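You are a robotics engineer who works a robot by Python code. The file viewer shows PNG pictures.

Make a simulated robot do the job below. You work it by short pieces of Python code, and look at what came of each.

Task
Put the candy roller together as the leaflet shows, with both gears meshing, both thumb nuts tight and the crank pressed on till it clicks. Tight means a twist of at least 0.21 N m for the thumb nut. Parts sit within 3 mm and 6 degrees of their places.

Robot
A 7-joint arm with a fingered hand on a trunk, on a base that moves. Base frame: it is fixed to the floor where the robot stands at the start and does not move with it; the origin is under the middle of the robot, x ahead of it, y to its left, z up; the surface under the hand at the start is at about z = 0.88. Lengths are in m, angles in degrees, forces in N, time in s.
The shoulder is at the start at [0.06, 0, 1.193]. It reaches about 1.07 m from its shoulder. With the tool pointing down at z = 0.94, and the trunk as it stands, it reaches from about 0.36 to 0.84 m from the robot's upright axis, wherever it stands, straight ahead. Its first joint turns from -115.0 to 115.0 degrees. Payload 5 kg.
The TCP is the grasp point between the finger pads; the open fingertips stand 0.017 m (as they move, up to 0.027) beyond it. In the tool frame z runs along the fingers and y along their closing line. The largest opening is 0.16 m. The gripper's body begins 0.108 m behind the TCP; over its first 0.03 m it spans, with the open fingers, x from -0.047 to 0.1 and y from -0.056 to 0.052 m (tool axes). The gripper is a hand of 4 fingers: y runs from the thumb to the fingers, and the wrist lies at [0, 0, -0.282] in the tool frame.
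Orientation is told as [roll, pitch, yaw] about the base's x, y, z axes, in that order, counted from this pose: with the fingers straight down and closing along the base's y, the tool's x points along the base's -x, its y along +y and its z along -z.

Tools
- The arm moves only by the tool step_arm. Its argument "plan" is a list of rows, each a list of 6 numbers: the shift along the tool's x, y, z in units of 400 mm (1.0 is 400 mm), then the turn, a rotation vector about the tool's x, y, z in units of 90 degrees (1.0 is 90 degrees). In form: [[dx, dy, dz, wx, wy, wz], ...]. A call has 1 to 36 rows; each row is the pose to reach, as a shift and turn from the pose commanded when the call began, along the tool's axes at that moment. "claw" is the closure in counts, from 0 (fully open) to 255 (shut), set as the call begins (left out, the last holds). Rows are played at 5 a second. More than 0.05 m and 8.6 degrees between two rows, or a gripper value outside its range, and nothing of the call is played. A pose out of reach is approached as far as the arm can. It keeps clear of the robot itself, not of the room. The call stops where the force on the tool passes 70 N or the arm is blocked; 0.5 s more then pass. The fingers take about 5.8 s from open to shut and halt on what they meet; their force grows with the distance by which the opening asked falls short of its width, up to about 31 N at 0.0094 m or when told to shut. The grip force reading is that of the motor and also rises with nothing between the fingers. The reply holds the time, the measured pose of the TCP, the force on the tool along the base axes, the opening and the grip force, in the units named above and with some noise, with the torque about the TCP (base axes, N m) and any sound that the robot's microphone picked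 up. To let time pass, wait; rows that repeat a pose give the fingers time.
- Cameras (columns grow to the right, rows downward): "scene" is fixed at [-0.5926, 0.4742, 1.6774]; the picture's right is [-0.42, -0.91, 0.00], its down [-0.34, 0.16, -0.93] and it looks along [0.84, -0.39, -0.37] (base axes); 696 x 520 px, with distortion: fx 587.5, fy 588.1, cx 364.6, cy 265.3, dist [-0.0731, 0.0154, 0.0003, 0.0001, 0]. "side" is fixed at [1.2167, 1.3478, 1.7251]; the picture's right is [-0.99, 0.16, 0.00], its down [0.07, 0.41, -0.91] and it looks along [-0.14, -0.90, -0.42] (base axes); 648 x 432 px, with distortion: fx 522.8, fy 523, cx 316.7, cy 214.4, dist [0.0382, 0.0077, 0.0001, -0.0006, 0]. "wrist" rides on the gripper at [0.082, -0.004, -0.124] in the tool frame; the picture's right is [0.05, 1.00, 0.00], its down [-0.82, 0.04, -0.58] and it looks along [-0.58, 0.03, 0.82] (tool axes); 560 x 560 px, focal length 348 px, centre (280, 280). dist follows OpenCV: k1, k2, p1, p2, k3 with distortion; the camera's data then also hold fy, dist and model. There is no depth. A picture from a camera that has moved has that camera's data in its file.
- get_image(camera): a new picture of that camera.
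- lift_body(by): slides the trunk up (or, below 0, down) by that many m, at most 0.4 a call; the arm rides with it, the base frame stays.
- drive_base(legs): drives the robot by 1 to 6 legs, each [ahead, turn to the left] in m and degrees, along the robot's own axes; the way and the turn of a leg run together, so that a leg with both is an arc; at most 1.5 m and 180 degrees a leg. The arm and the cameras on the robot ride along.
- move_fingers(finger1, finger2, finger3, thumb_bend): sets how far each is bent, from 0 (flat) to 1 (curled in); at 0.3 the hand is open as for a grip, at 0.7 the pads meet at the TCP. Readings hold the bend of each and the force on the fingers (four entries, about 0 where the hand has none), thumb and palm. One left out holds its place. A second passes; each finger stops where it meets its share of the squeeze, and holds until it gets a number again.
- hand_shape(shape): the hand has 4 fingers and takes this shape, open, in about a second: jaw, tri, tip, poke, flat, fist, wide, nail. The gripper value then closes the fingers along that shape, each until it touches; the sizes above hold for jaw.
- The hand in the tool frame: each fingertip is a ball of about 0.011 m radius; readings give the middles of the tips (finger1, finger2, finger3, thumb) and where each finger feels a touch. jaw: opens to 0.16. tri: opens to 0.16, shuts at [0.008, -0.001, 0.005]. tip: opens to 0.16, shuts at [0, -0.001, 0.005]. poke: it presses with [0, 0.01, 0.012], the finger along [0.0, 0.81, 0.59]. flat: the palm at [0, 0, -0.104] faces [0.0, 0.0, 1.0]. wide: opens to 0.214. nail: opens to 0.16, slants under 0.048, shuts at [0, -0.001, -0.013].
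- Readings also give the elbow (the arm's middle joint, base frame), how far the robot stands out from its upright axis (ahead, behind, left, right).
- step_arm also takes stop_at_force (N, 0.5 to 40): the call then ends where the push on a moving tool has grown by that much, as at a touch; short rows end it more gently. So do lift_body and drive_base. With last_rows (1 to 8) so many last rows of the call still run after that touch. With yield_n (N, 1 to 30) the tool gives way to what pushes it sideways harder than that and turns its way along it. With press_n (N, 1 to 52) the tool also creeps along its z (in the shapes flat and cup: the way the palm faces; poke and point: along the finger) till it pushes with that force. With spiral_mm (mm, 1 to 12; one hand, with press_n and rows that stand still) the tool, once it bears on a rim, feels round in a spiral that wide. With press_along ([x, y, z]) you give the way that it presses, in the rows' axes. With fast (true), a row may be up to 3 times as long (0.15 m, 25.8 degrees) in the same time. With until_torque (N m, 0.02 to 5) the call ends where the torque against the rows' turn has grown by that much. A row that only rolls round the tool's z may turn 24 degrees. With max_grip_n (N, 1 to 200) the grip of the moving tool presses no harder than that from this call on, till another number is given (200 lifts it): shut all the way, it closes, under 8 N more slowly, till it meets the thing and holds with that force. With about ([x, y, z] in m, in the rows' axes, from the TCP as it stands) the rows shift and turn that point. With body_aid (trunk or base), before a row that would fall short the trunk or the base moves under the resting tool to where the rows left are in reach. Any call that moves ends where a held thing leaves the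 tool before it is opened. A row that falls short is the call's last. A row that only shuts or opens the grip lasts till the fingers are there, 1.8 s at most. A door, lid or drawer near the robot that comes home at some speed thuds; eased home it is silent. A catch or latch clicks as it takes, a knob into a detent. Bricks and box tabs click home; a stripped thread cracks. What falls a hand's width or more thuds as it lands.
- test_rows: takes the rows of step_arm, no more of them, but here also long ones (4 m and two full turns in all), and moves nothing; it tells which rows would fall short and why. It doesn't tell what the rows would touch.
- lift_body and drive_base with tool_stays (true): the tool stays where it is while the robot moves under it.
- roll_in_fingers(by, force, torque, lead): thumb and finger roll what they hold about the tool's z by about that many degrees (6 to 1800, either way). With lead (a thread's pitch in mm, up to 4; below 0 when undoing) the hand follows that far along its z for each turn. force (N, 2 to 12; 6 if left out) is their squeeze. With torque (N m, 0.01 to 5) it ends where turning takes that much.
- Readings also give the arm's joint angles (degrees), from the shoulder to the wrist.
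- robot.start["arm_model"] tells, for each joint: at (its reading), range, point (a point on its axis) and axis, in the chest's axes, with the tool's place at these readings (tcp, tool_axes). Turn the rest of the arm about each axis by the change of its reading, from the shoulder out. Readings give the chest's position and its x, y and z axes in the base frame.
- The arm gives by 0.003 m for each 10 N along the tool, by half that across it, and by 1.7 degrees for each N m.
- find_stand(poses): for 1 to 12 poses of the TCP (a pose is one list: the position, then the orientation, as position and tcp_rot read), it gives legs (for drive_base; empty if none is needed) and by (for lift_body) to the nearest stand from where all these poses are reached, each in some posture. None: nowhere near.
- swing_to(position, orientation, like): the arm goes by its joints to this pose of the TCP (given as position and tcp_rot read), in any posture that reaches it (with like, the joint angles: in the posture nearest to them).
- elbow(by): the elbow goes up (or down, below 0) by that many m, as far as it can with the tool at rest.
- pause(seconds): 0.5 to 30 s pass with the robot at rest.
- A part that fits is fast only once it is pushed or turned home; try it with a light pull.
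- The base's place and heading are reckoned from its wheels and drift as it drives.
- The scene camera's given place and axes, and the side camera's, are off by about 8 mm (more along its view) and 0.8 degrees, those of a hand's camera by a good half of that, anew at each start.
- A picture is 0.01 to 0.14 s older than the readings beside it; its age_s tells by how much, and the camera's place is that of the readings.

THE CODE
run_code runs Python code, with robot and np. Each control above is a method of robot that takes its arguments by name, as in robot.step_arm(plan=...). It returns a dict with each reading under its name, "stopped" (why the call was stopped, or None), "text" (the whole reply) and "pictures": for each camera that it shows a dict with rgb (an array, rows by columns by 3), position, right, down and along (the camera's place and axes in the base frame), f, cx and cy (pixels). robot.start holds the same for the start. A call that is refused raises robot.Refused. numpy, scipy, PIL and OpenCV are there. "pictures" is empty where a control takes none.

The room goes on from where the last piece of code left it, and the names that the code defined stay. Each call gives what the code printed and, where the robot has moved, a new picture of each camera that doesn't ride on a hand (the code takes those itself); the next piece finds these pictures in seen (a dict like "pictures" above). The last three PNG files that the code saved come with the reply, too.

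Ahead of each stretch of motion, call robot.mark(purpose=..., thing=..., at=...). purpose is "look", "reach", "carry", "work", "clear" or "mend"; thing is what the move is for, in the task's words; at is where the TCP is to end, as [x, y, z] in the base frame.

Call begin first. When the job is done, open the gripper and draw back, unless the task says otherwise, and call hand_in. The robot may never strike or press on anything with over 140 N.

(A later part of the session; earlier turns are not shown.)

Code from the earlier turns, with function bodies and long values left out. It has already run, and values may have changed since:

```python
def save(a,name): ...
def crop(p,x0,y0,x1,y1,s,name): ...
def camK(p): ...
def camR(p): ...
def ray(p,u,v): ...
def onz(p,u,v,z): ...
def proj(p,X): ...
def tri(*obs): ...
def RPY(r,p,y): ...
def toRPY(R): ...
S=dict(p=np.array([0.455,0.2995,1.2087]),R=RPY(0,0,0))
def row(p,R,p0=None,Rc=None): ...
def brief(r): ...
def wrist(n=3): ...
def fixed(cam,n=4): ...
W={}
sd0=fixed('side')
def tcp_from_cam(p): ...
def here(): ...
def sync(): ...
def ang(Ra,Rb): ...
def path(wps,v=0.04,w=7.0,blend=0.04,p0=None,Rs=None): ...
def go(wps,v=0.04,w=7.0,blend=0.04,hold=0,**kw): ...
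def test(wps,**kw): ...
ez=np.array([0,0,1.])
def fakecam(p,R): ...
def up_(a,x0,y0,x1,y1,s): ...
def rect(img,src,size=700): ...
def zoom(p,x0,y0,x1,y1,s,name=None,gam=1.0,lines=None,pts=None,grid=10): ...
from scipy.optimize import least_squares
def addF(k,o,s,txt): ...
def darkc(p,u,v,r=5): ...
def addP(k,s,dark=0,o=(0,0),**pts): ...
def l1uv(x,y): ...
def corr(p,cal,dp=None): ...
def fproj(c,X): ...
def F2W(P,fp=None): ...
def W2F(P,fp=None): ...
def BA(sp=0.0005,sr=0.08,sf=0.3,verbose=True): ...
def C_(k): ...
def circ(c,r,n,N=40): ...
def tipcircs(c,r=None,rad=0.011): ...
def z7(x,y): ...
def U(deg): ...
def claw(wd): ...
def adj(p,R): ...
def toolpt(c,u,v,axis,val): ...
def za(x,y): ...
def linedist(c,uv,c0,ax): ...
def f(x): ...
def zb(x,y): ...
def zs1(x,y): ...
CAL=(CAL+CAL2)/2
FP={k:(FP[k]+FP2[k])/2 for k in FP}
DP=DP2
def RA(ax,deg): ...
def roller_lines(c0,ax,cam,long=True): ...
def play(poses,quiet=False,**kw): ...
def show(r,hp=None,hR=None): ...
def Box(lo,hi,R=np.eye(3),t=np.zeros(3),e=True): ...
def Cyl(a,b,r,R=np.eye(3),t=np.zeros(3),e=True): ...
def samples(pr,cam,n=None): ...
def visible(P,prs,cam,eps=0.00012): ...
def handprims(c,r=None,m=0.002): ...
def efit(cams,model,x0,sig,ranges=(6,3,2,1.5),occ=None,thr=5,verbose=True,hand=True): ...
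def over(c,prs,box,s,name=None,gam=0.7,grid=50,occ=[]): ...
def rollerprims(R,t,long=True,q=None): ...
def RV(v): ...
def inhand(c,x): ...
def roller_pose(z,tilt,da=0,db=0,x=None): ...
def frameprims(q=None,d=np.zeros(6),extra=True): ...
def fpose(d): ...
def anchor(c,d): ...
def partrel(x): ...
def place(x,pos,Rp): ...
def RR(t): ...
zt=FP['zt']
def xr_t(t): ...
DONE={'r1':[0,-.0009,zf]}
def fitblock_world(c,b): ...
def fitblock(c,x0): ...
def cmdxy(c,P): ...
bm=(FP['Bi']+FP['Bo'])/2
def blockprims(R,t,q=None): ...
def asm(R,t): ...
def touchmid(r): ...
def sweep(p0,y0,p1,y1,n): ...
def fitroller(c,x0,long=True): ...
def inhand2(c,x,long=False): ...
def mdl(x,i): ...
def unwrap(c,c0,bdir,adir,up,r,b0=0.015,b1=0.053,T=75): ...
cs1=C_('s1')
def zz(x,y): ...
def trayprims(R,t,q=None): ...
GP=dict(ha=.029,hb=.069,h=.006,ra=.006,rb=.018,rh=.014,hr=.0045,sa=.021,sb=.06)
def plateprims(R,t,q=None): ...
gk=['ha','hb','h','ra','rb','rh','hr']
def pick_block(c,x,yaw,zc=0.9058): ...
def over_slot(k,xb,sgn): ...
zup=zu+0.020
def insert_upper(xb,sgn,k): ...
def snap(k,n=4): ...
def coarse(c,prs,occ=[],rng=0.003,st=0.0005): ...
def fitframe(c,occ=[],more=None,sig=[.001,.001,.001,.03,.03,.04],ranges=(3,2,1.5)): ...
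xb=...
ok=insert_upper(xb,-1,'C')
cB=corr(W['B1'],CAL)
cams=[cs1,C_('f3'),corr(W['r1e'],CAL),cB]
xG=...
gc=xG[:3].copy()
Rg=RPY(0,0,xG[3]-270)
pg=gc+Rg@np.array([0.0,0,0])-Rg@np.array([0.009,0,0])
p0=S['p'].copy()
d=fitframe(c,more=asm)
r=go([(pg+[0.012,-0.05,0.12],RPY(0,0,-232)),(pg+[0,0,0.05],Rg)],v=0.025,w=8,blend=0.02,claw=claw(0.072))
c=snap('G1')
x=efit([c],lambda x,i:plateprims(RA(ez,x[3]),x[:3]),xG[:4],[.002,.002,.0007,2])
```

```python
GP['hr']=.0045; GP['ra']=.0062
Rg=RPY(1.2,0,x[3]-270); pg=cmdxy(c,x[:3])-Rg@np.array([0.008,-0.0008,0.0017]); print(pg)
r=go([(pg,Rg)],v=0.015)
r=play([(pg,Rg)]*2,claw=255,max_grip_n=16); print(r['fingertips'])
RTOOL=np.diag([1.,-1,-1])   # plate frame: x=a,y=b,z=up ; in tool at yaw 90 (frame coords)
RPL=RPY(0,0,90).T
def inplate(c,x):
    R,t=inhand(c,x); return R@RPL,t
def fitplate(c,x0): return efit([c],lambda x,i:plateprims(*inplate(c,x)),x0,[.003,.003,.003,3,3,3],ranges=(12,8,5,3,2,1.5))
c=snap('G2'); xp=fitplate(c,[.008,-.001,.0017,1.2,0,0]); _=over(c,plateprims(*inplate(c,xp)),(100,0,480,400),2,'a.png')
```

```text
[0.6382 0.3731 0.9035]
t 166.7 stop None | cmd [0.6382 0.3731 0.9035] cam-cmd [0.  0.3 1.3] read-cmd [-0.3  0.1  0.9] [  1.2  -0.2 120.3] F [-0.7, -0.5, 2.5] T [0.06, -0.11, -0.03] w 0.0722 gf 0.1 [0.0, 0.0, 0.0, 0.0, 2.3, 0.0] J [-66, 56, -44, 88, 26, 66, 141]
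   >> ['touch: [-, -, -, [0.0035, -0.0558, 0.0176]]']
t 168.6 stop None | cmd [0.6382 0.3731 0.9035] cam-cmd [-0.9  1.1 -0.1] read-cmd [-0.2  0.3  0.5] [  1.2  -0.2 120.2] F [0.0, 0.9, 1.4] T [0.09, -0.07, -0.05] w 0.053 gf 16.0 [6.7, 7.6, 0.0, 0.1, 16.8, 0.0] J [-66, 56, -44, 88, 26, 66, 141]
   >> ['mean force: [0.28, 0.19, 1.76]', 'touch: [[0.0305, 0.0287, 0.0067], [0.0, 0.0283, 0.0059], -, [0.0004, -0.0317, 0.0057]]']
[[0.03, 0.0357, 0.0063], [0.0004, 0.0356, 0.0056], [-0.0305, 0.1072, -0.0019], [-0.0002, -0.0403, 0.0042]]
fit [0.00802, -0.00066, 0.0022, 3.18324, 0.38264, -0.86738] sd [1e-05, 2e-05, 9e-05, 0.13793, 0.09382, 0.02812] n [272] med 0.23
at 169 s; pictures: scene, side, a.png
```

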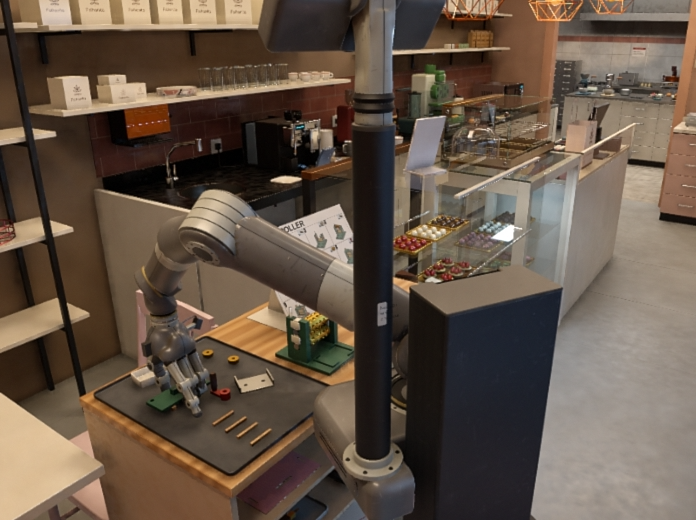

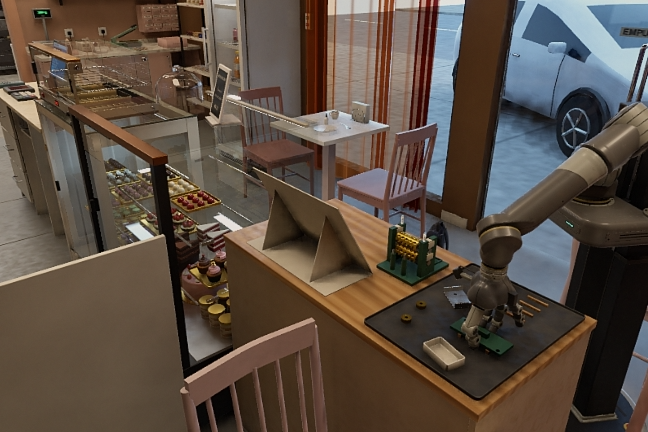

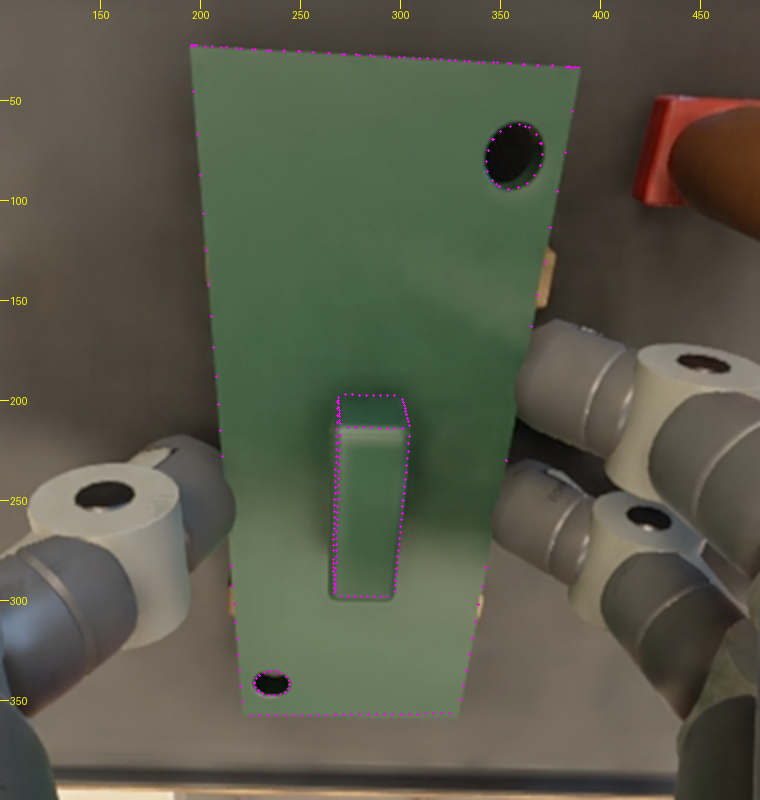

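```python
robot.mark(purpose='carry',thing='top plate',at=F2W([0,0.008,zt+0.010]).tolist())
r=play([(pg+[0,0,z],Rg) for z in [.002,.005,.009,.014,.019,.023,.025]]); print(r['fingertips'])
c=snap('G3'); xp=fitplate(c,[.008,-.001,.0022,1.5,0,-1.5]); _=over(c,plateprims(*inplate(c,xp)),(100,0,480,400),2,'a.png')
```

```text
t 170.4 stop None | cmd [0.6382 0.3731 0.9285] cam-cmd [ 0.3 -0.5 -0.4] read-cmd [ 0.4  0.4 -2. ] [  1.3  -0.2 120.3] F [0.6, 0.3, -5.2] T [0.03, 0.02, 0.0] w 0.053 gf 16.2 [6.4, 7.7, 0.1, 0.0, 14.1, 0.0] J [-67, 54, -45, 88, 24, 68, 141]
   >> ['touch: [[0.0307, 0.0281, 0.006], [-0.0002, 0.0281, 0.0058], -, [0.0005, -0.0304, 0.0047]]']
[[0.03, 0.0357, 0.0063], [0.0004, 0.0356, 0.0056], [-0.0294, 0.0954, 0.0047], [0.0, -0.0383, 0.0044]]
fit [0.00802, -0.00056, 0.00204, 3.04776, 0.14725, -1.11187] sd [2e-05, 3e-05, 9e-05, 0.14227, 0.09011, 0.0307] n [267] med 0.21
at 170 s; pictures: scene, side, a.png
```

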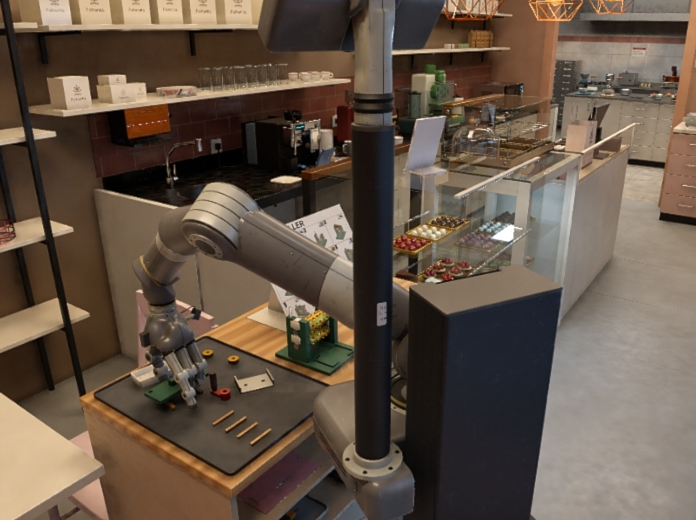

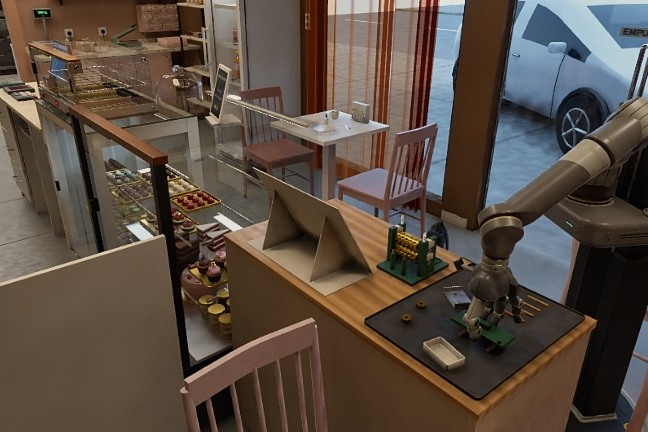

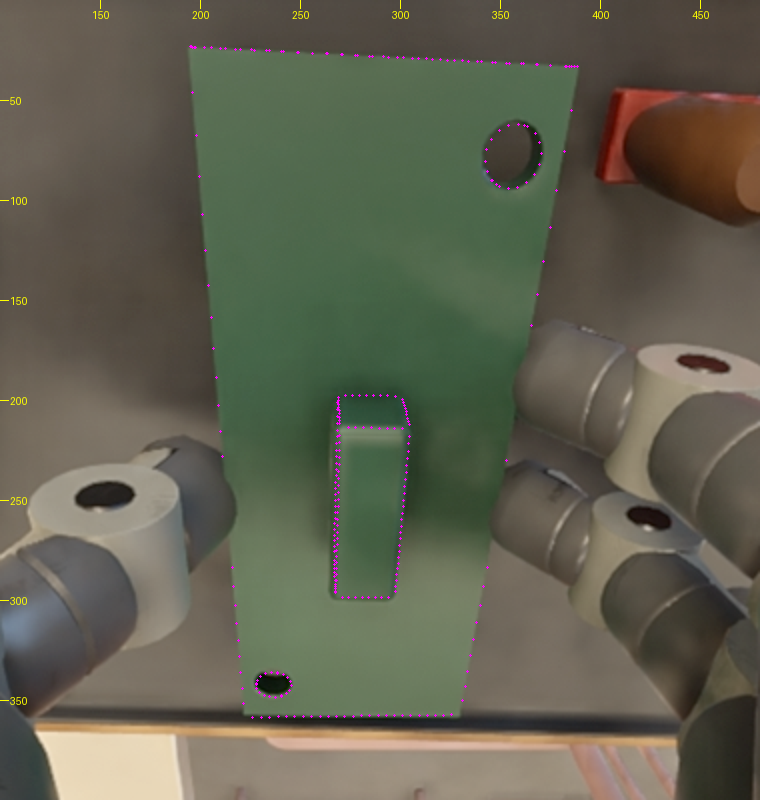

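```python
def fitplate(c,x0): return efit([c],lambda x,i:plateprims(*inplate(c,x)),x0,[.003,.003,.003,.03,3,3],ranges=(8,5,3,2,1.5))
xp=fitplate(c,[.008,-.0006,.002,1.2,0,-1.1])
Rh=RPY(0,0,FP['th']+90)@RV(xp[3:6]).T; ph=F2W([0,0,1.0505])-Rh@xp[:3]
r=go([(S['p']+[0.002,-0.01,0.05],S['R']),(F2W([0.03,0.16,1.075]),Rh),(ph+[0,0,0.022],Rh),(ph,Rh)],v=0.02,blend=0.015)
c=snap('G4'); xp[3]=1.2; xp=fitplate(c,xp)
d=fitframe(c,plateprims(*inplate(c,xp)),more=asm); anchor(c,d); pp,Rp=partrel(xp); print(pp,toRPY(Rp))
_=over(c,frameprims(FP,d)+asm(*fpose(d))+plateprims(*inplate(c,xp)),(130,0,480,380),3,'a.png')
```

```text
fit [0.00803, -0.00081, 0.00214, 1.19166, -0.00715, -1.13517] sd [2e-05, 3e-05, 7e-05, 0.03106, 0.06381, 0.02606] n [224] med 0.18
t 175.8 stop None | cmd [0.7005 0.0105 1.0527] cam-cmd [ 1.   0.5 -1.7] read-cmd [ 0.3 -0.6 -1.1] [  1.5   0.2 120.8] F [-1.1, 1.0, -4.8] T [0.04, 0.03, -0.01] w 0.0529 gf 16.2 [6.5, 7.6, 0.2, 0.0, 14.0, 0.1] J [-40, 36, -52, 98, 10, 73, 106]
   >> ['touch: [[0.0298, 0.0277, 0.0065], [0.0004, 0.0278, 0.0063], -, [-0.0002, -0.0302, 0.004]]']
fit [0.00793, -0.00098, 0.00191, -0.65028, 0.00627, -1.19306] sd [1e-05, 3e-05, 8e-05, 0.1533, 0.08706, 0.02735] n [261] med 0.23
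fit [0.00028, 0.00028, -0.00089, 0.01426, -0.29655, 0.02104] sd [8e-05, 6e-05, 0.00011, 0.031, 0.04976, 0.02245] n [369] med 0.21
[ 0.0004 -0.0004  1.0507] [ 2.363  -0.0241 90.2335]
at 176 s; pictures: scene, side, a.png
```

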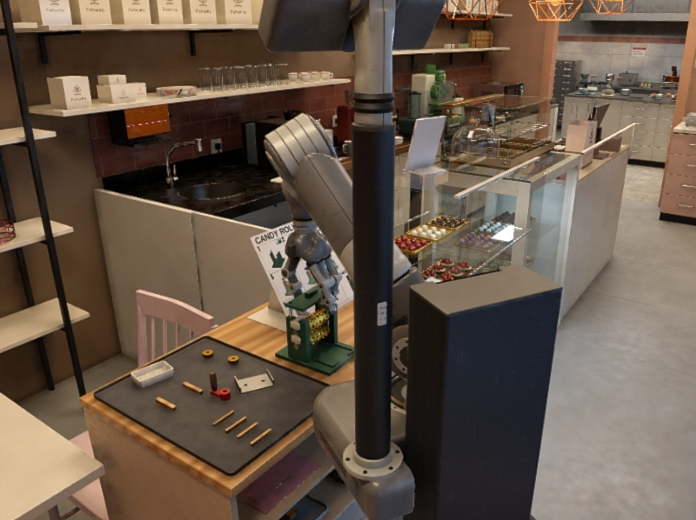

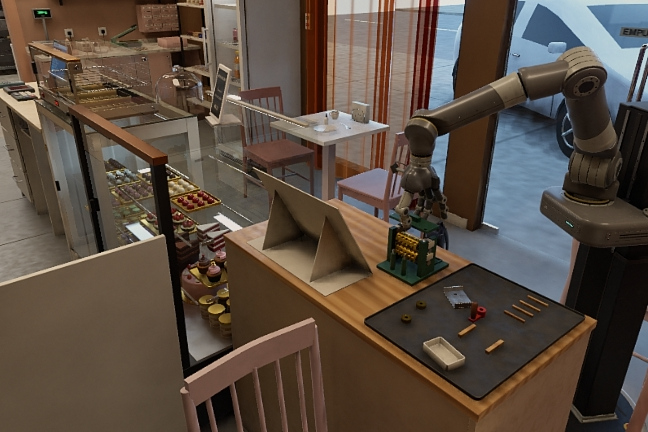

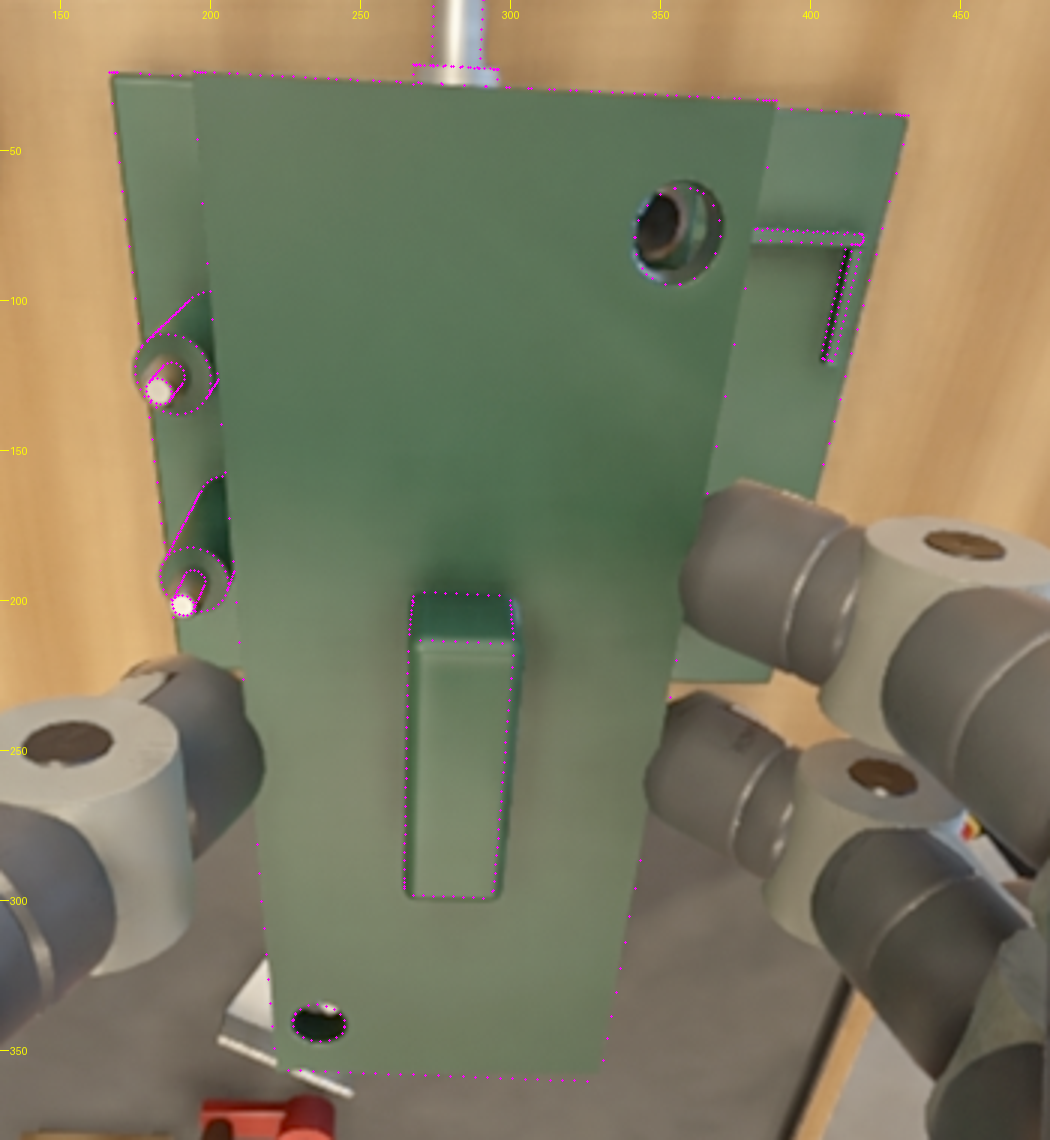

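```python
_ls=least_squares if not hasattr(least_squares,'mine') else _ls
def least_squares(f,x0,loss='linear',f_scale=1.0,**kw):
    if loss=='linear' or 'max_nfev' not in kw: return _ls(f,x0,loss=loss,f_scale=f_scale,**kw)
    n=len(x0)
    def g(x):
        r=f(x); e=r[:-n]/f_scale; z=e*e+1e-12
        rho=np.log1p(z) if loss=='cauchy' else 2*(np.sqrt(1+z)-1)
        return np.r_[f_scale*e*np.sqrt(rho/z)*0.6,r[-n:]]
    return _ls(g,x0,**kw)
least_squares.mine=True
def fitframe(c,occ=[],more=None,sig=[.001,.001,.001,.07,.07,.07],ranges=(3,2,1.5)):
    m=lambda x,i:frameprims(FP,x)+(more(*fpose(x)) if more else [])
    return efit([c],m,np.r_[coarse(c,m(np.zeros(6),0),occ),0,0,0],sig,ranges=ranges[-3:],occ=lambda i:occ)
GP['ra']=.0066; GP['hr']=.0047
xp=fitplate(c,[.008,-.0008,.002,1.2,0,-1.15])
d=fitframe(c,plateprims(*inplate(c,xp)),more=asm); anchor(c,d); pp,Rp=partrel(xp); print(pp,toRPY(Rp)); Rf,tf=fpose(d)
st=onz(c,130+657/3,222/3,(tf+Rf@[-.021,-.06,FP['zst']])[2]); print('stud seen',Rf.T@(st-tf))
Rq,tq=inplate(c,xp)
for uv in [(130+678/3,233/3),(130+319/3,1023/3)]:
    o,dd=ray(c,*uv); h=o+dd*((tq-o)@Rq[:,2])/(dd@Rq[:,2]); print('hole',Rf.T@(h-tf),Rq.T@(h-tq))
```

```text
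fit [0.0079, -0.00111, 0.00215, 1.19071, 0.46402, -1.19248] sd [2e-05, 3e-05, 0.00011, 0.0297, 0.11845, 0.04434] n [283] med 0.13
fit [0.00055, 0.00032, -0.00103, 0.01807, -0.12015, 0.05258] sd [8e-05, 0.0001, 0.00017, 0.05849, 0.0515, 0.03147] n [363] med 0.13
[ 0.0001 -0.0002  1.0506] [ 0.3793  0.5494 90.2095]
stud seen [-0.0214 -0.0604  1.0368]
hole [-0.0208 -0.0606  1.0513] [-0.0212 -0.0604 -0.    ]
hole [0.0208 0.0598 1.0499] [0.0209 0.0599 0.    ]
at 176 s; pictures: none, as the robot has not moved
```

```python
xp[4]=0.25
zs_=[1.048,1.046,1.044,1.042,1.040,1.037,1.033,1.029,1.025,1.022,1.0195,1.0175]
r=play([place(xp,[-0.00015,0,z],RPY(0,0,90)) for z in zs_],stop_at_force=4)
c=snap('G5'); x=fitplate(c,xp); d=fitframe(c,plateprims(*inplate(c,x)),more=asm); anchor(c,d); pp,Rp=partrel(x); print(pp,toRPY(Rp))
_=over(c,frameprims(FP,d)+asm(*fpose(d))+plateprims(*inplate(c,x)),(130,0,480,400),2.2,'a.png')
```

```text
t 178.5 stop None | cmd [0.7002 0.0105 1.0196] cam-cmd [ 0.7 -1.  -0.2] read-cmd [-0.6 -0.2  0.5] [  1.1  -0.1 120.3] F [-0.1, 0.6, -3.0] T [-0.05, 0.05, 0.01] w 0.0527 gf 15.6 [6.8, 7.7, 0.0, 0.0, 14.6, 0.0] J [-39, 39, -51, 100, 14, 70, 106]
   >> ['touch: [[0.0294, 0.0274, 0.0061], [0.0, 0.0276, 0.0058], -, [0.0004, -0.0293, 0.0033]]']
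fit [0.00787, -0.00121, 0.00236, 1.18269, 0.08753, -1.08738] sd [2e-05, 3e-05, 0.00012, 0.02967, 0.11149, 0.04332] n [283] med 0.15
fit [0.00011, -0.0001, -0.00155, -0.07542, -0.01497, 0.09846] sd [5e-05, 3e-05, 0.00012, 0.02411, 0.0295, 0.02478] n [464] med 0.14
[-0.0001  0.      1.0189] [-0.1041 -0.0858 89.5517]
at 179 s; pictures: scene, side, a.png
```

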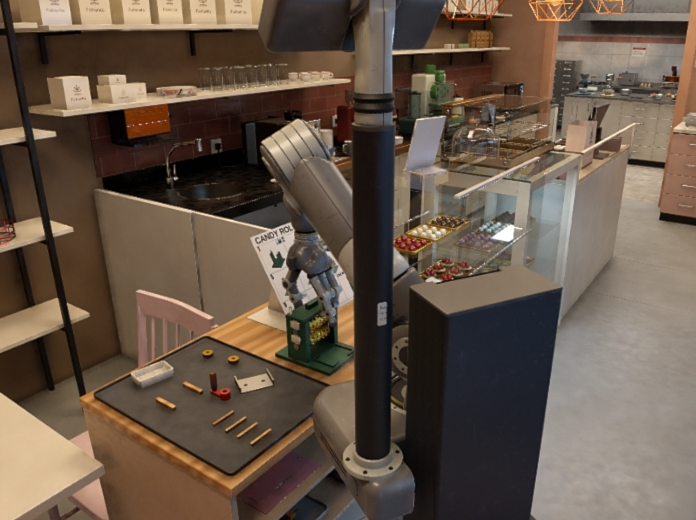

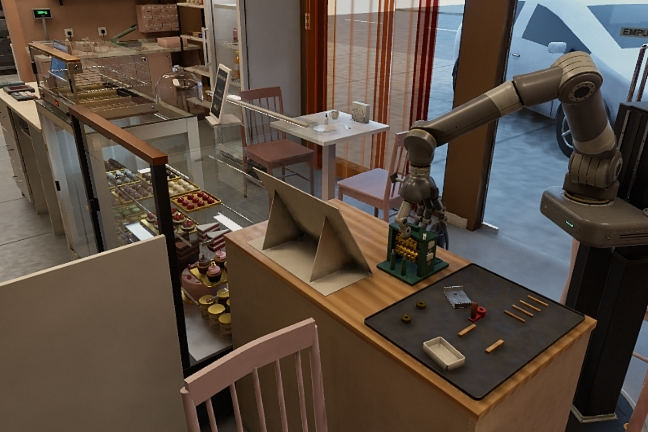

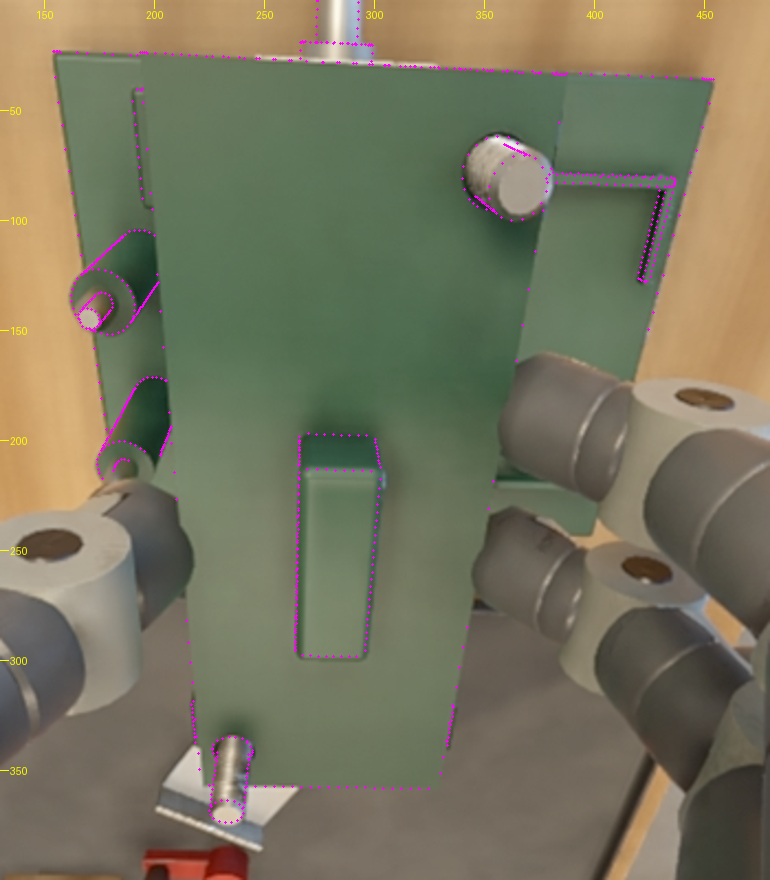

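```python
r=play([(S['p']-[0,0,0.0014],S['R'])])
robot.mark(purpose='clear',thing='top plate',at=(S['p']*[1,1,0]+[0,0,1.075]).tolist())
r=play([(S['p'],S['R'])],claw=claw(0.075))
c=snap('G6'); x=fitplate(c,x); d=fitframe(c,plateprims(*inplate(c,x)),more=asm); anchor(c,d); pp,Rp=partrel(x); print(pp,toRPY(Rp))
N1=np.array([0.7424,0.2121,0.899]); N2=np.array([0.802,0.2665,0.899])
ims=[]
for k,N in [('A5',N1),('A5',N2),('D1',N2),('D3',N2),('B5',N1),('G1',N1)]:
    cc=corr(W[k],CAL,DP.get(k)); u,v=fproj(cc,N-[0,0,.006])[0].astype(int); print(k,u,v)
    u=min(max(u,40),520);v=min(max(v,40),520); ims.append(zoom(cc,u-40,v-40,u+40,v+40,5.5,gam=.6,grid=10))
save(np.vstack([np.hstack(ims[:3]),np.hstack([ims[3],up_(sd0['rgb'],395,293,435,333,11),up_(W['l1']['rgb'][::-1,::-1],140,425,200,485,440/60)])]),'a.png')
```

```text
t 178.9 stop None | cmd [0.7002 0.0105 1.0182] cam-cmd [ 0.5 -0.9  0.9] read-cmd [-0.8 -0.1  1.6] [  1.1   0.  120.3] F [0.8, -0.9, -0.5] T [-0.02, 0.02, -0.01] w 0.0527 gf 16.2 [6.7, 8.0, 0.1, 0.0, 15.2, 0.0] J [-39, 39, -51, 100, 14, 69, 106]
   >> ['touch: [[0.03, 0.0278, 0.0068], [0.0002, 0.0282, 0.007], -, [0.0008, -0.0298, 0.0043]]']
t 180.8 stop None | cmd [0.7002 0.0105 1.0182] cam-cmd [ 0.6 -0.5  1.2] read-cmd [-0.7  0.3  1.8] [  1.   -0.1 120.3] F [0.1, 0.1, 0.6] T [0.0, 0.02, -0.01] w 0.0746 gf 0.1 [0.1, 0.0, 0.0, 0.1, 0.0, 0.0] J [-39, 39, -51, 100, 14, 69, 106]
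   >> ['mean force: [-0.15, -0.27, -0.38]']
fit [0.00809, -0.00123, 0.00182, 1.17416, 0.46029, -1.25272] sd [2e-05, 3e-05, 0.00013, 0.02972, 0.13192, 0.04744] n [268] med 0.17
fit [-0.00015, -0.00047, -0.00176, -0.02237, -0.16939, 0.0449] sd [4e-05, 3e-05, 0.00011, 0.02521, 0.02921, 0.02376] n [500] med 0.15
[0.0005 0.0003 1.0191] [ 0.0018  0.288  89.7821]
A5 383 350
A5 379 405
D1 168 224
D3 153 229
B5 374 318
G1 294 -564
at 181 s; pictures: scene, side, a.png
```

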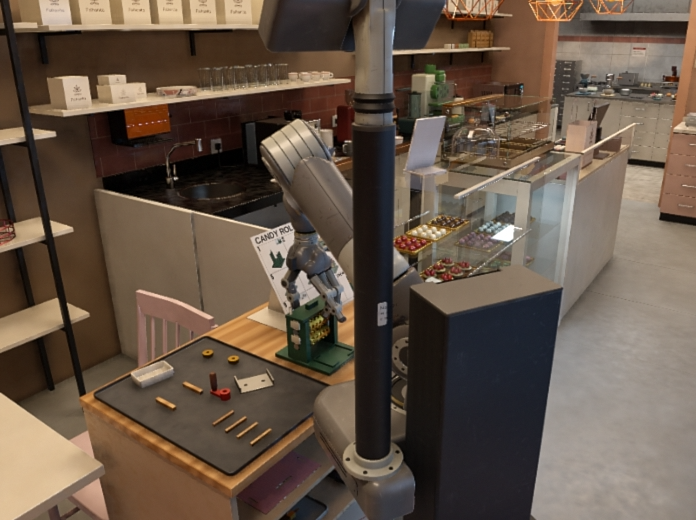

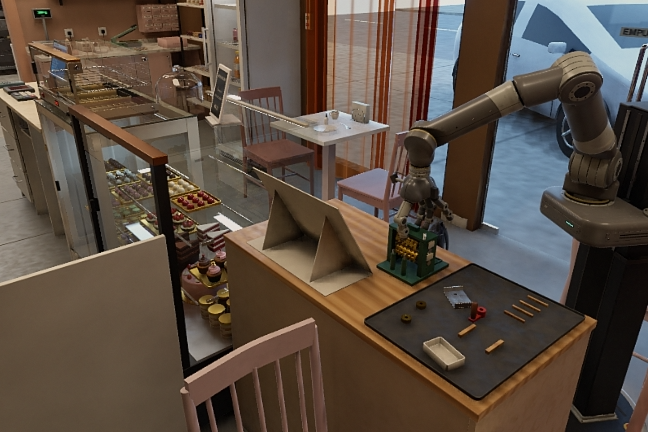

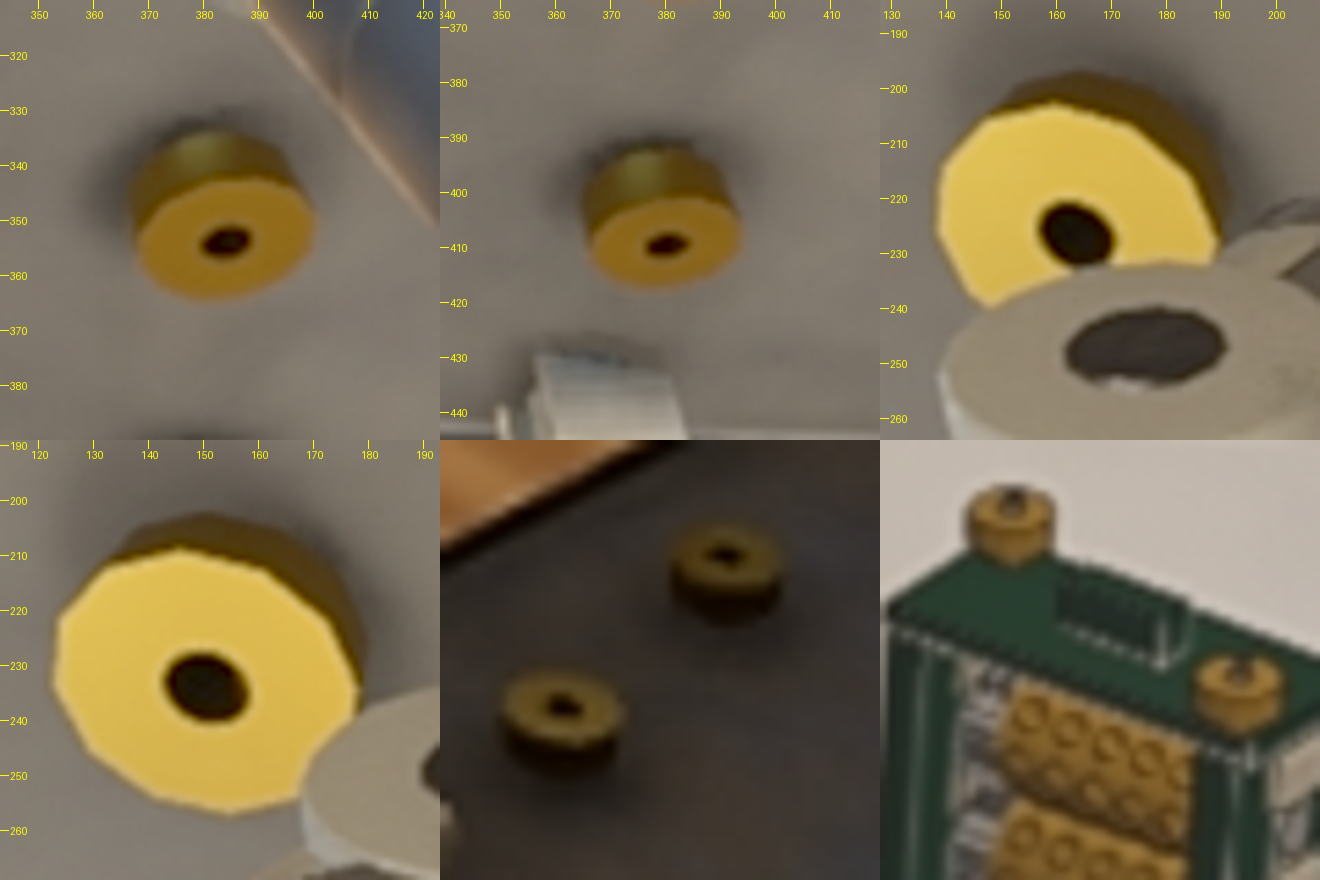

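```python
DONE['plate']=[0,0,zt+0.0083]
NP=dict(r=.014,h=.011,hr=.0037)
def nutprims(R,t,q=None):
    q=q or NP; h=Cyl([0,0,0],[0,0,.00002],q['hr'],R,t); h['ghost']=True
    return [Cyl([0,0,-q['h']],[0,0,0],q['r'],R,t),h]
def asm(R,t):
    L=[]; Rr=R@RPY(0,0,-90)
    for k,v in DONE.items():
        if k in('r1','r2'): L+=rollerprims(Rr,t+R@np.array(v),k=='r1')
        elif k[0]=='b': L+=blockprims(R,t+R@np.array(v))
        elif k=='plate': L+=plateprims(R,t+R@np.array(v))
        elif k[0]=='n': L+=nutprims(R,t+R@np.array(v))
    return L
ks=['s1','f1','f3','A3','A5','D3']; cams=[corr(W[k],CAL,DP.get(k)) for k in ks]; I3=np.eye(3)
def mdl(x,i):
    q=dict(r=x[5],h=x[6],hr=x[7]); dd=x[8+3*i:11+3*i]; return nutprims(I3,np.r_[x[:2],x[4]]+dd,q)+nutprims(I3,np.r_[x[2:4],x[4]]+dd,q)
X=efit(cams,mdl,[*N1[:2],*N2[:2],.899,.014,.011,.0037]+[0]*18,[.002]*5+[.001,.002,.001]+[.0006]*18,ranges=(4,3,2,1.5),verbose=False); print(X[:8],X[8:].reshape(-1,3)*1e3)
NP.update(r=X[5],h=X[6],hr=X[7]); N1=np.r_[X[:2],X[4]]; N2=np.r_[X[2:4],X[4]]
p0=S['p'].copy()
r=go([([p0[0],p0[1],1.07],S['R']),([0.708,0.05,1.085],RPY(0,0,-225))],v=0.03,w=8,blend=0.012)
robot.mark(purpose='reach',thing='thumb nut',at=[N1[0],N1[1],0.895])
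r=robot.hand_shape(shape='nail'); S['r']=r; print(r['fingertips'])
```

```text
[0.7425 0.2122 0.802  0.2667 0.8978 0.0137 0.0095 0.0036] [[ 0.1051  0.0449  0.5733]
 [ 0.1706  0.4402  0.0036]
 [ 0.3263 -0.0897  0.2272]
 [-0.6876 -0.2039 -1.1514]
 [ 0.2267 -0.3943 -0.6473]
 [-0.1358  0.2315  0.8851]]
t 182.5 stop None | cmd [0.708 0.05  1.085] cam-cmd [0.8 0.7 0.2] read-cmd [ 0.3  0.1 -0.6] [  0.2  -0.1 134.9] F [0.8, -0.2, -0.5] T [-0.03, 0.03, -0.01] w 0.0747 gf 0.0 [0.1, 0.0, 0.0, 0.0, 0.0, 0.1] J [-42, 33, -49, 96, 6, 76, 98]
[[0.0306, 0.1232, -0.013], [0.0006, 0.0902, 0.0076], [-0.0297, 0.1246, -0.0143], [-0.0002, -0.091, 0.0055]]
at 183 s; pictures: scene, side
```

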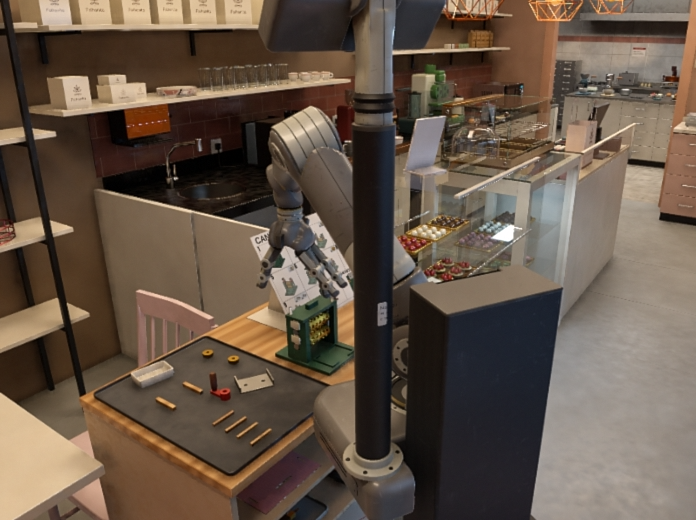

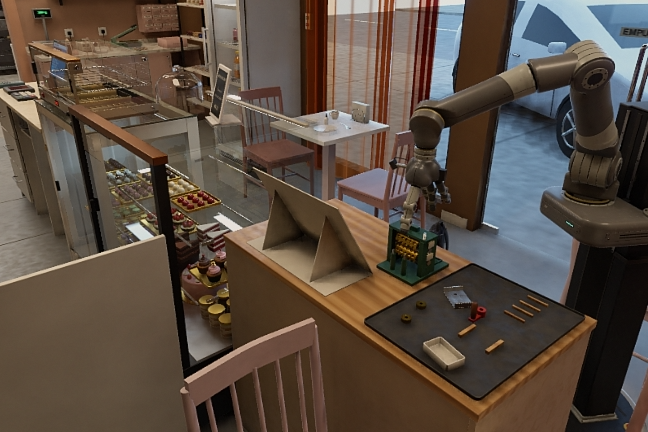

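```python
Rg=RPY(0,0,FP['th']-180); pg=np.r_[N1[:2],0.93]
r=go([(pg+[-0.003,-0.012,0.13],RPY(0,0,-158)),(pg,Rg)],v=0.02,w=7,blend=0.02,claw=claw(0.038)); print(r['fingertips'],r['bend'])
c=snap('N1a')
def fitnut_world(c,N): return efit([c],lambda x,i:nutprims(I3,x),N,[.003,.003,.0007],ranges=(8,5,3,2,1.5))
x=fitnut_world(c,N1); _=zoom(c,0,60,560,460,2.2,'a.png',gam=.7,grid=50,lines=tipcircs(c)+[circ(x,NP['r'],ez)])
q=fixed('side',3); zoom(q,370,220,470,330,6,'b.png',gam=.6,grid=0);
```

```text
t 187.4 stop None | cmd [0.7425 0.2122 0.93  ] cam-cmd [-0.4 -0.6 -0.6] read-cmd [-0.2 -0.9 -0.4] [  -0.2   -0.3 -148.2] F [-0.1, -0.4, 0.0] T [0.03, 0.0, 0.0] w 0.0391 gf 0.1 [0.0, 0.1, 0.0, 0.0, 0.1, 0.0] J [-35, 47, -22, 86, 5, 60, 48]
[[0.0306, 0.1232, -0.013], [0.0, 0.0302, -0.0122], [-0.0297, 0.1246, -0.0143], [0.0002, -0.0331, -0.0128]] [0.02, 0.65, 0.01, 0.5]
fit [0.74353, 0.21245, 0.90026] sd [0.00017, 0.00013, 0.00042] n [126] med 0.2
at 187 s; pictures: scene, side, a.png, b.png
```

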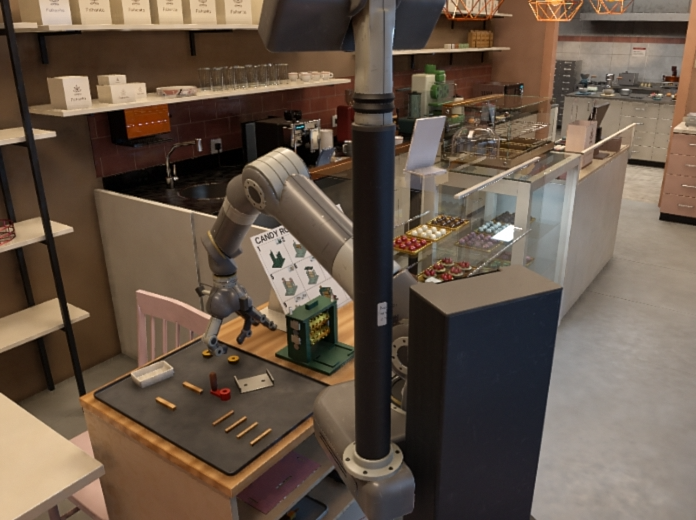

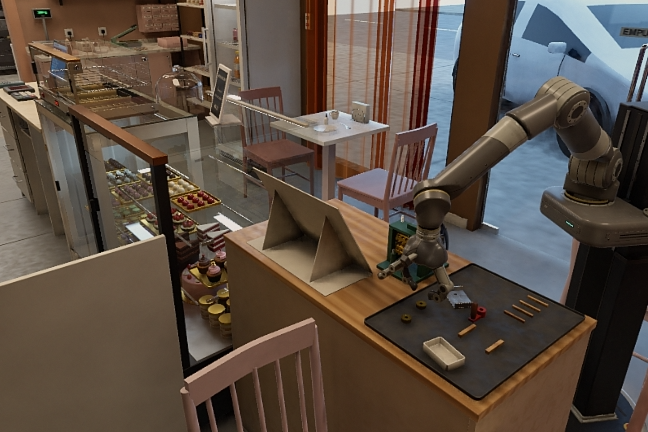

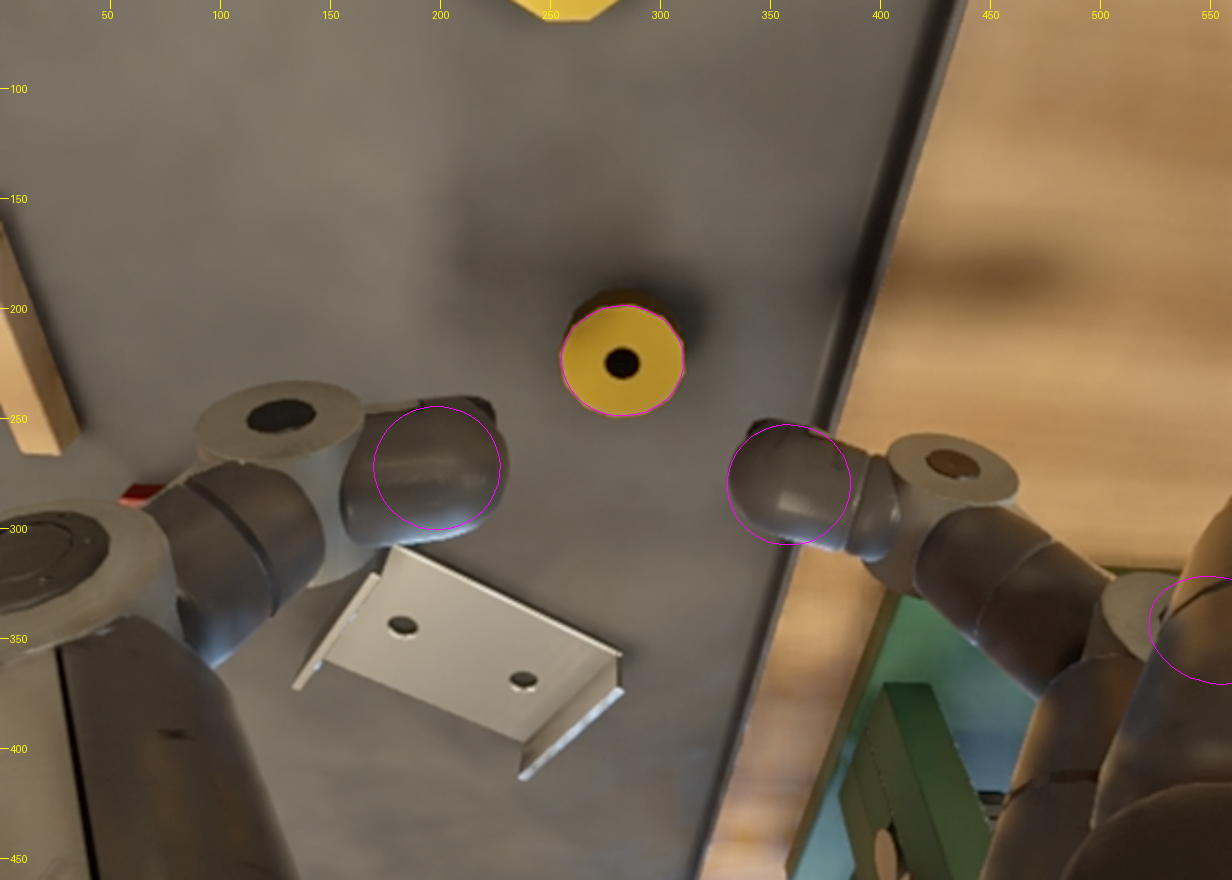

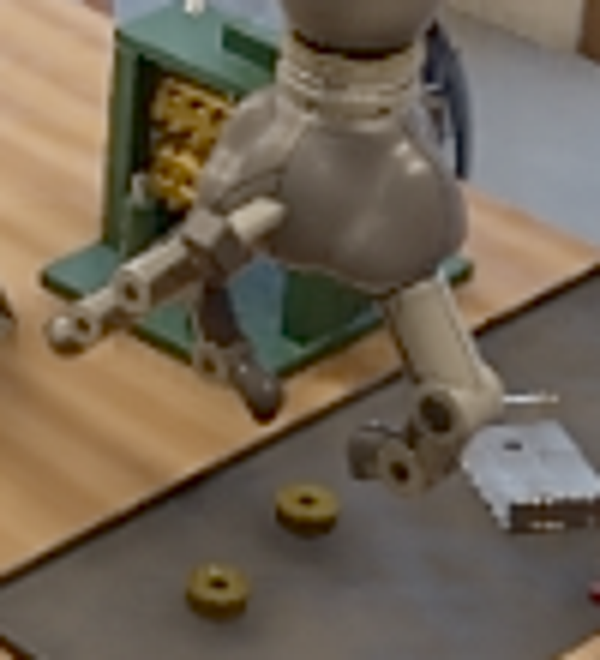

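```python
NP['r']=.0139
def handprims(c,r=None,m=0.002):
    r=r or c['raw'].get('r') or S['r']; out=[]; R,t=c['R'],c['tcp']
    for i,q in enumerate(r['fingertips']):
        q=np.array(q); nail=r['shape']=='nail' and abs(q[1])<0.045
        if i<3:
            j1=np.array([q[0],np.interp(q[1],[.012,.038,.09,.125],[.03,.053,.095,.115]),q[2]-.02]); j2=np.array([q[0],np.interp(q[1],[.012,.038,.09,.125],[.049,.062,.082,.09]),q[2]-.056]); j3=np.array([q[0],.042,-.105]); rr=[.0115,.0135,.0135]
            if nail: j1=q+[0,.023,-.01]; j2=q+[0,.046,-.04]
        else:
            j1=np.array([q[0],np.interp(-q[1],[.017,.041,.092],[.027,.047,.088])*-1,-.019]); j2=np.array([0,-np.interp(-q[1],[.017,.041,.092],[.052,.07,.08]),-.052]); j3=np.array([0,-.04,-.11]); rr=[.013,.016,.018]
            if nail: j1=q+[0,-.024,-.008]; j2=q+[0,-.046,-.04]
        e=q+(q-j1)/np.linalg.norm(q-j1)*(0.009 if nail else 0.012)
        out+=[Cyl(e,j1,rr[0]+(0 if nail else m),R,t,False),Cyl(j1,j2,rr[1]+m,R,t,False),Cyl(j2,j3,rr[2]+m,R,t,False),Cyl(j1-[.015+m,0,0],j1+[.015+m,0,0],.012+m,R,t,False),Cyl(j2-[.016+m,0,0],j2+[.016+m,0,0],rr[2]+m,R,t,False)]
    return out
def fitnut_world(c,N): return efit([c],lambda x,i:nutprims(I3,x),N,[.003,.003,.0003],ranges=(8,5,3,2,1.5))
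x=fitnut_world(c,N1)
pg=cmdxy(c,x)+Rg@np.array([0,0.001,0]); pg[2]=0.8885
r=go([(pg,Rg)],v=0.014)
r=play([(pg,Rg)]*2,press_n=3); print(r['text'].split('\n')[-3:])
```

```text
fit [0.74264, 0.21181, 0.89815] sd [0.00012, 9e-05, 0.00026] n [127] med 0.2
t 188.6 stop None | cmd [0.7434 0.2115 0.8885] cam-cmd [-0.6  0.  -0.9] read-cmd [-0.7 -1.  -1. ] [  -0.4   -0.2 -148.2] F [-0.1, 0.1, -0.2] T [-0.04, -0.01, 0.02] w 0.0391 gf 0.1 [0.0, 0.0, 0.0, 0.1, 0.1, 0.0] J [-34, 51, -21, 85, 8, 56, 48]
t 189.4 stop None | cmd [0.7434 0.2115 0.8885] cam-cmd [-0.3  1.2 -2.7] read-cmd [ 0.2 -0.1 -3.1] [  -0.4   -0.2 -148.3] F [0.2, 0.6, 0.3] T [0.0, 0.02, -0.03] w 0.0391 gf 0.1 [0.0, 0.0, 0.1, 0.1, 0.1, 0.0] J [-34, 51, -21, 85, 8, 56, 48]
   >> ['mean force: [-0.2, 0.13, 0.04]']
['stands out: [0.756, 0.302, 0.345, 0.345]', 'chest position: [0.094, 0.0002, 1.1939]', 'chest axes: [[1.0, 0.0006, -0.0001], [-0.0006, 1.0, -0.0002], [0.0001, 0.0002, 1.0]]']
at 189 s; pictures: scene, side
```

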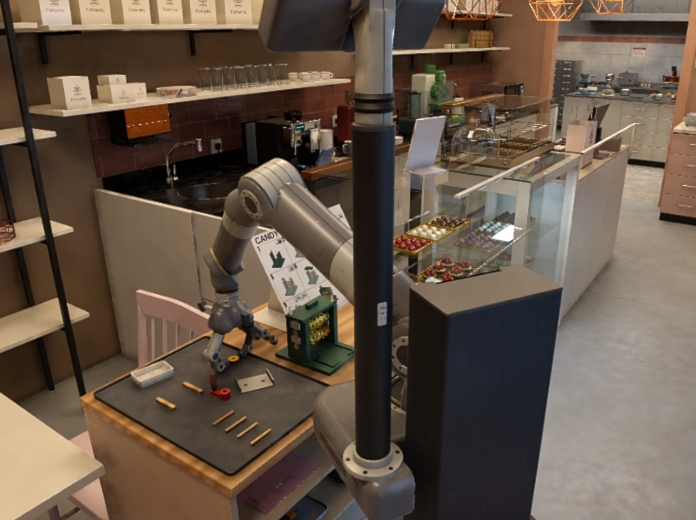

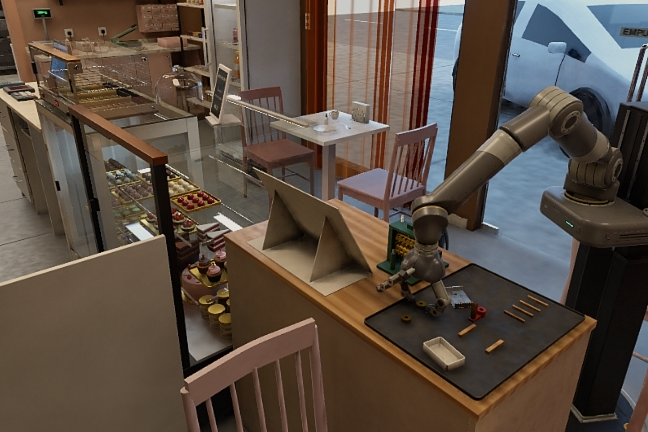

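```python
def resync_axis(ax=None,comp=True):
    """after a creep along ax: put my commanded pose at the measured depth"""
    r,hp=S['r'],here()[0]; ax=S['R'][:,2] if ax is None else ax; m=(hp+np.array(r['position']))/2
    S['p']=S['p']+ax*((m-S['p'])@ax-(0.0003*(np.array(r['ft_force'])@ax) if comp else 0))
resync_axis()
r=play([(S['p'],Rg)]*5,press_n=3); resync_axis()
r=play([(S['p'],Rg)]*2,press_n=3,claw=255,max_grip_n=6); resync_axis(); print(r['fingertips'])
c=snap('N1b')
RNU=np.diag([1.,-1,-1])
def innut(c,x): R,t=inhand(c,x); return R@RNU,t
def fitnut(c,x0,sz=.001): return efit([c],lambda x,i:nutprims(*innut(c,x)),x0,[.002,.002,sz,3,3,.01],ranges=(8,5,3,2,1.5))
xn=fitnut(c,[0,-.001,c['tcp'][2]-.898,0,0,0]); _=over(c,nutprims(*innut(c,xn)),(180,200,380,340),5,'a.png')
```

```text
t 190.6 stop None | cmd [0.7434 0.2115 0.8855] cam-cmd [ 0.6 -0.7 -1.4] read-cmd [-0.5 -0.9 -2.2] [  -0.3   -0.2 -148.1] F [0.1, -0.1, 4.0] T [-0.04, -0.03, 0.0] w 0.0389 gf 0.0 [0.0, 2.5, 0.1, 0.0, 1.2, 0.0] J [-34, 52, -21, 85, 8, 55, 48]
   >> ['mean force: [-0.07, 0.12, 1.36]', 'touch: [-, [0.0014, 0.0422, -0.0068], -, [-0.0007, -0.0319, -0.0008]]']
t 192.3 stop None | cmd [0.7434 0.2115 0.8825] cam-cmd [ 0.6 -1.4  0.9] read-cmd [ 0.1 -1.7  0.5] [   0.6   -0.1 -148.3] F [2.0, -2.1, 4.6] T [-0.5, -0.33, -0.01] w 0.0226 gf 5.7 [2.9, 4.6, 2.7, 0.0, 4.6, 0.0] J [-34, 52, -22, 86, 8, 55, 49]
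   >> ['mean force: [0.24, -0.3, 2.56]', 'touch: [[0.0302, 0.1122, 0.004], [0.0024, 0.0122, -0.0112], [-0.0301, 0.1126, 0.0031], [-0.0015, -0.0146, -0.0136]]']
[[0.0295, 0.1118, -0.0051], [0.0001, 0.0199, -0.012], [-0.029, 0.1117, -0.0045], [0.0, -0.026, -0.0137]]
fit [0.00081, -0.00171, -0.01599, -0.14312, 0.16446, -0.0] sd [0.00036, 8e-05, 0.00053, 0.73409, 0.61932, 0.01] n [98] med 0.19
at 192 s; pictures: scene, side, a.png
```

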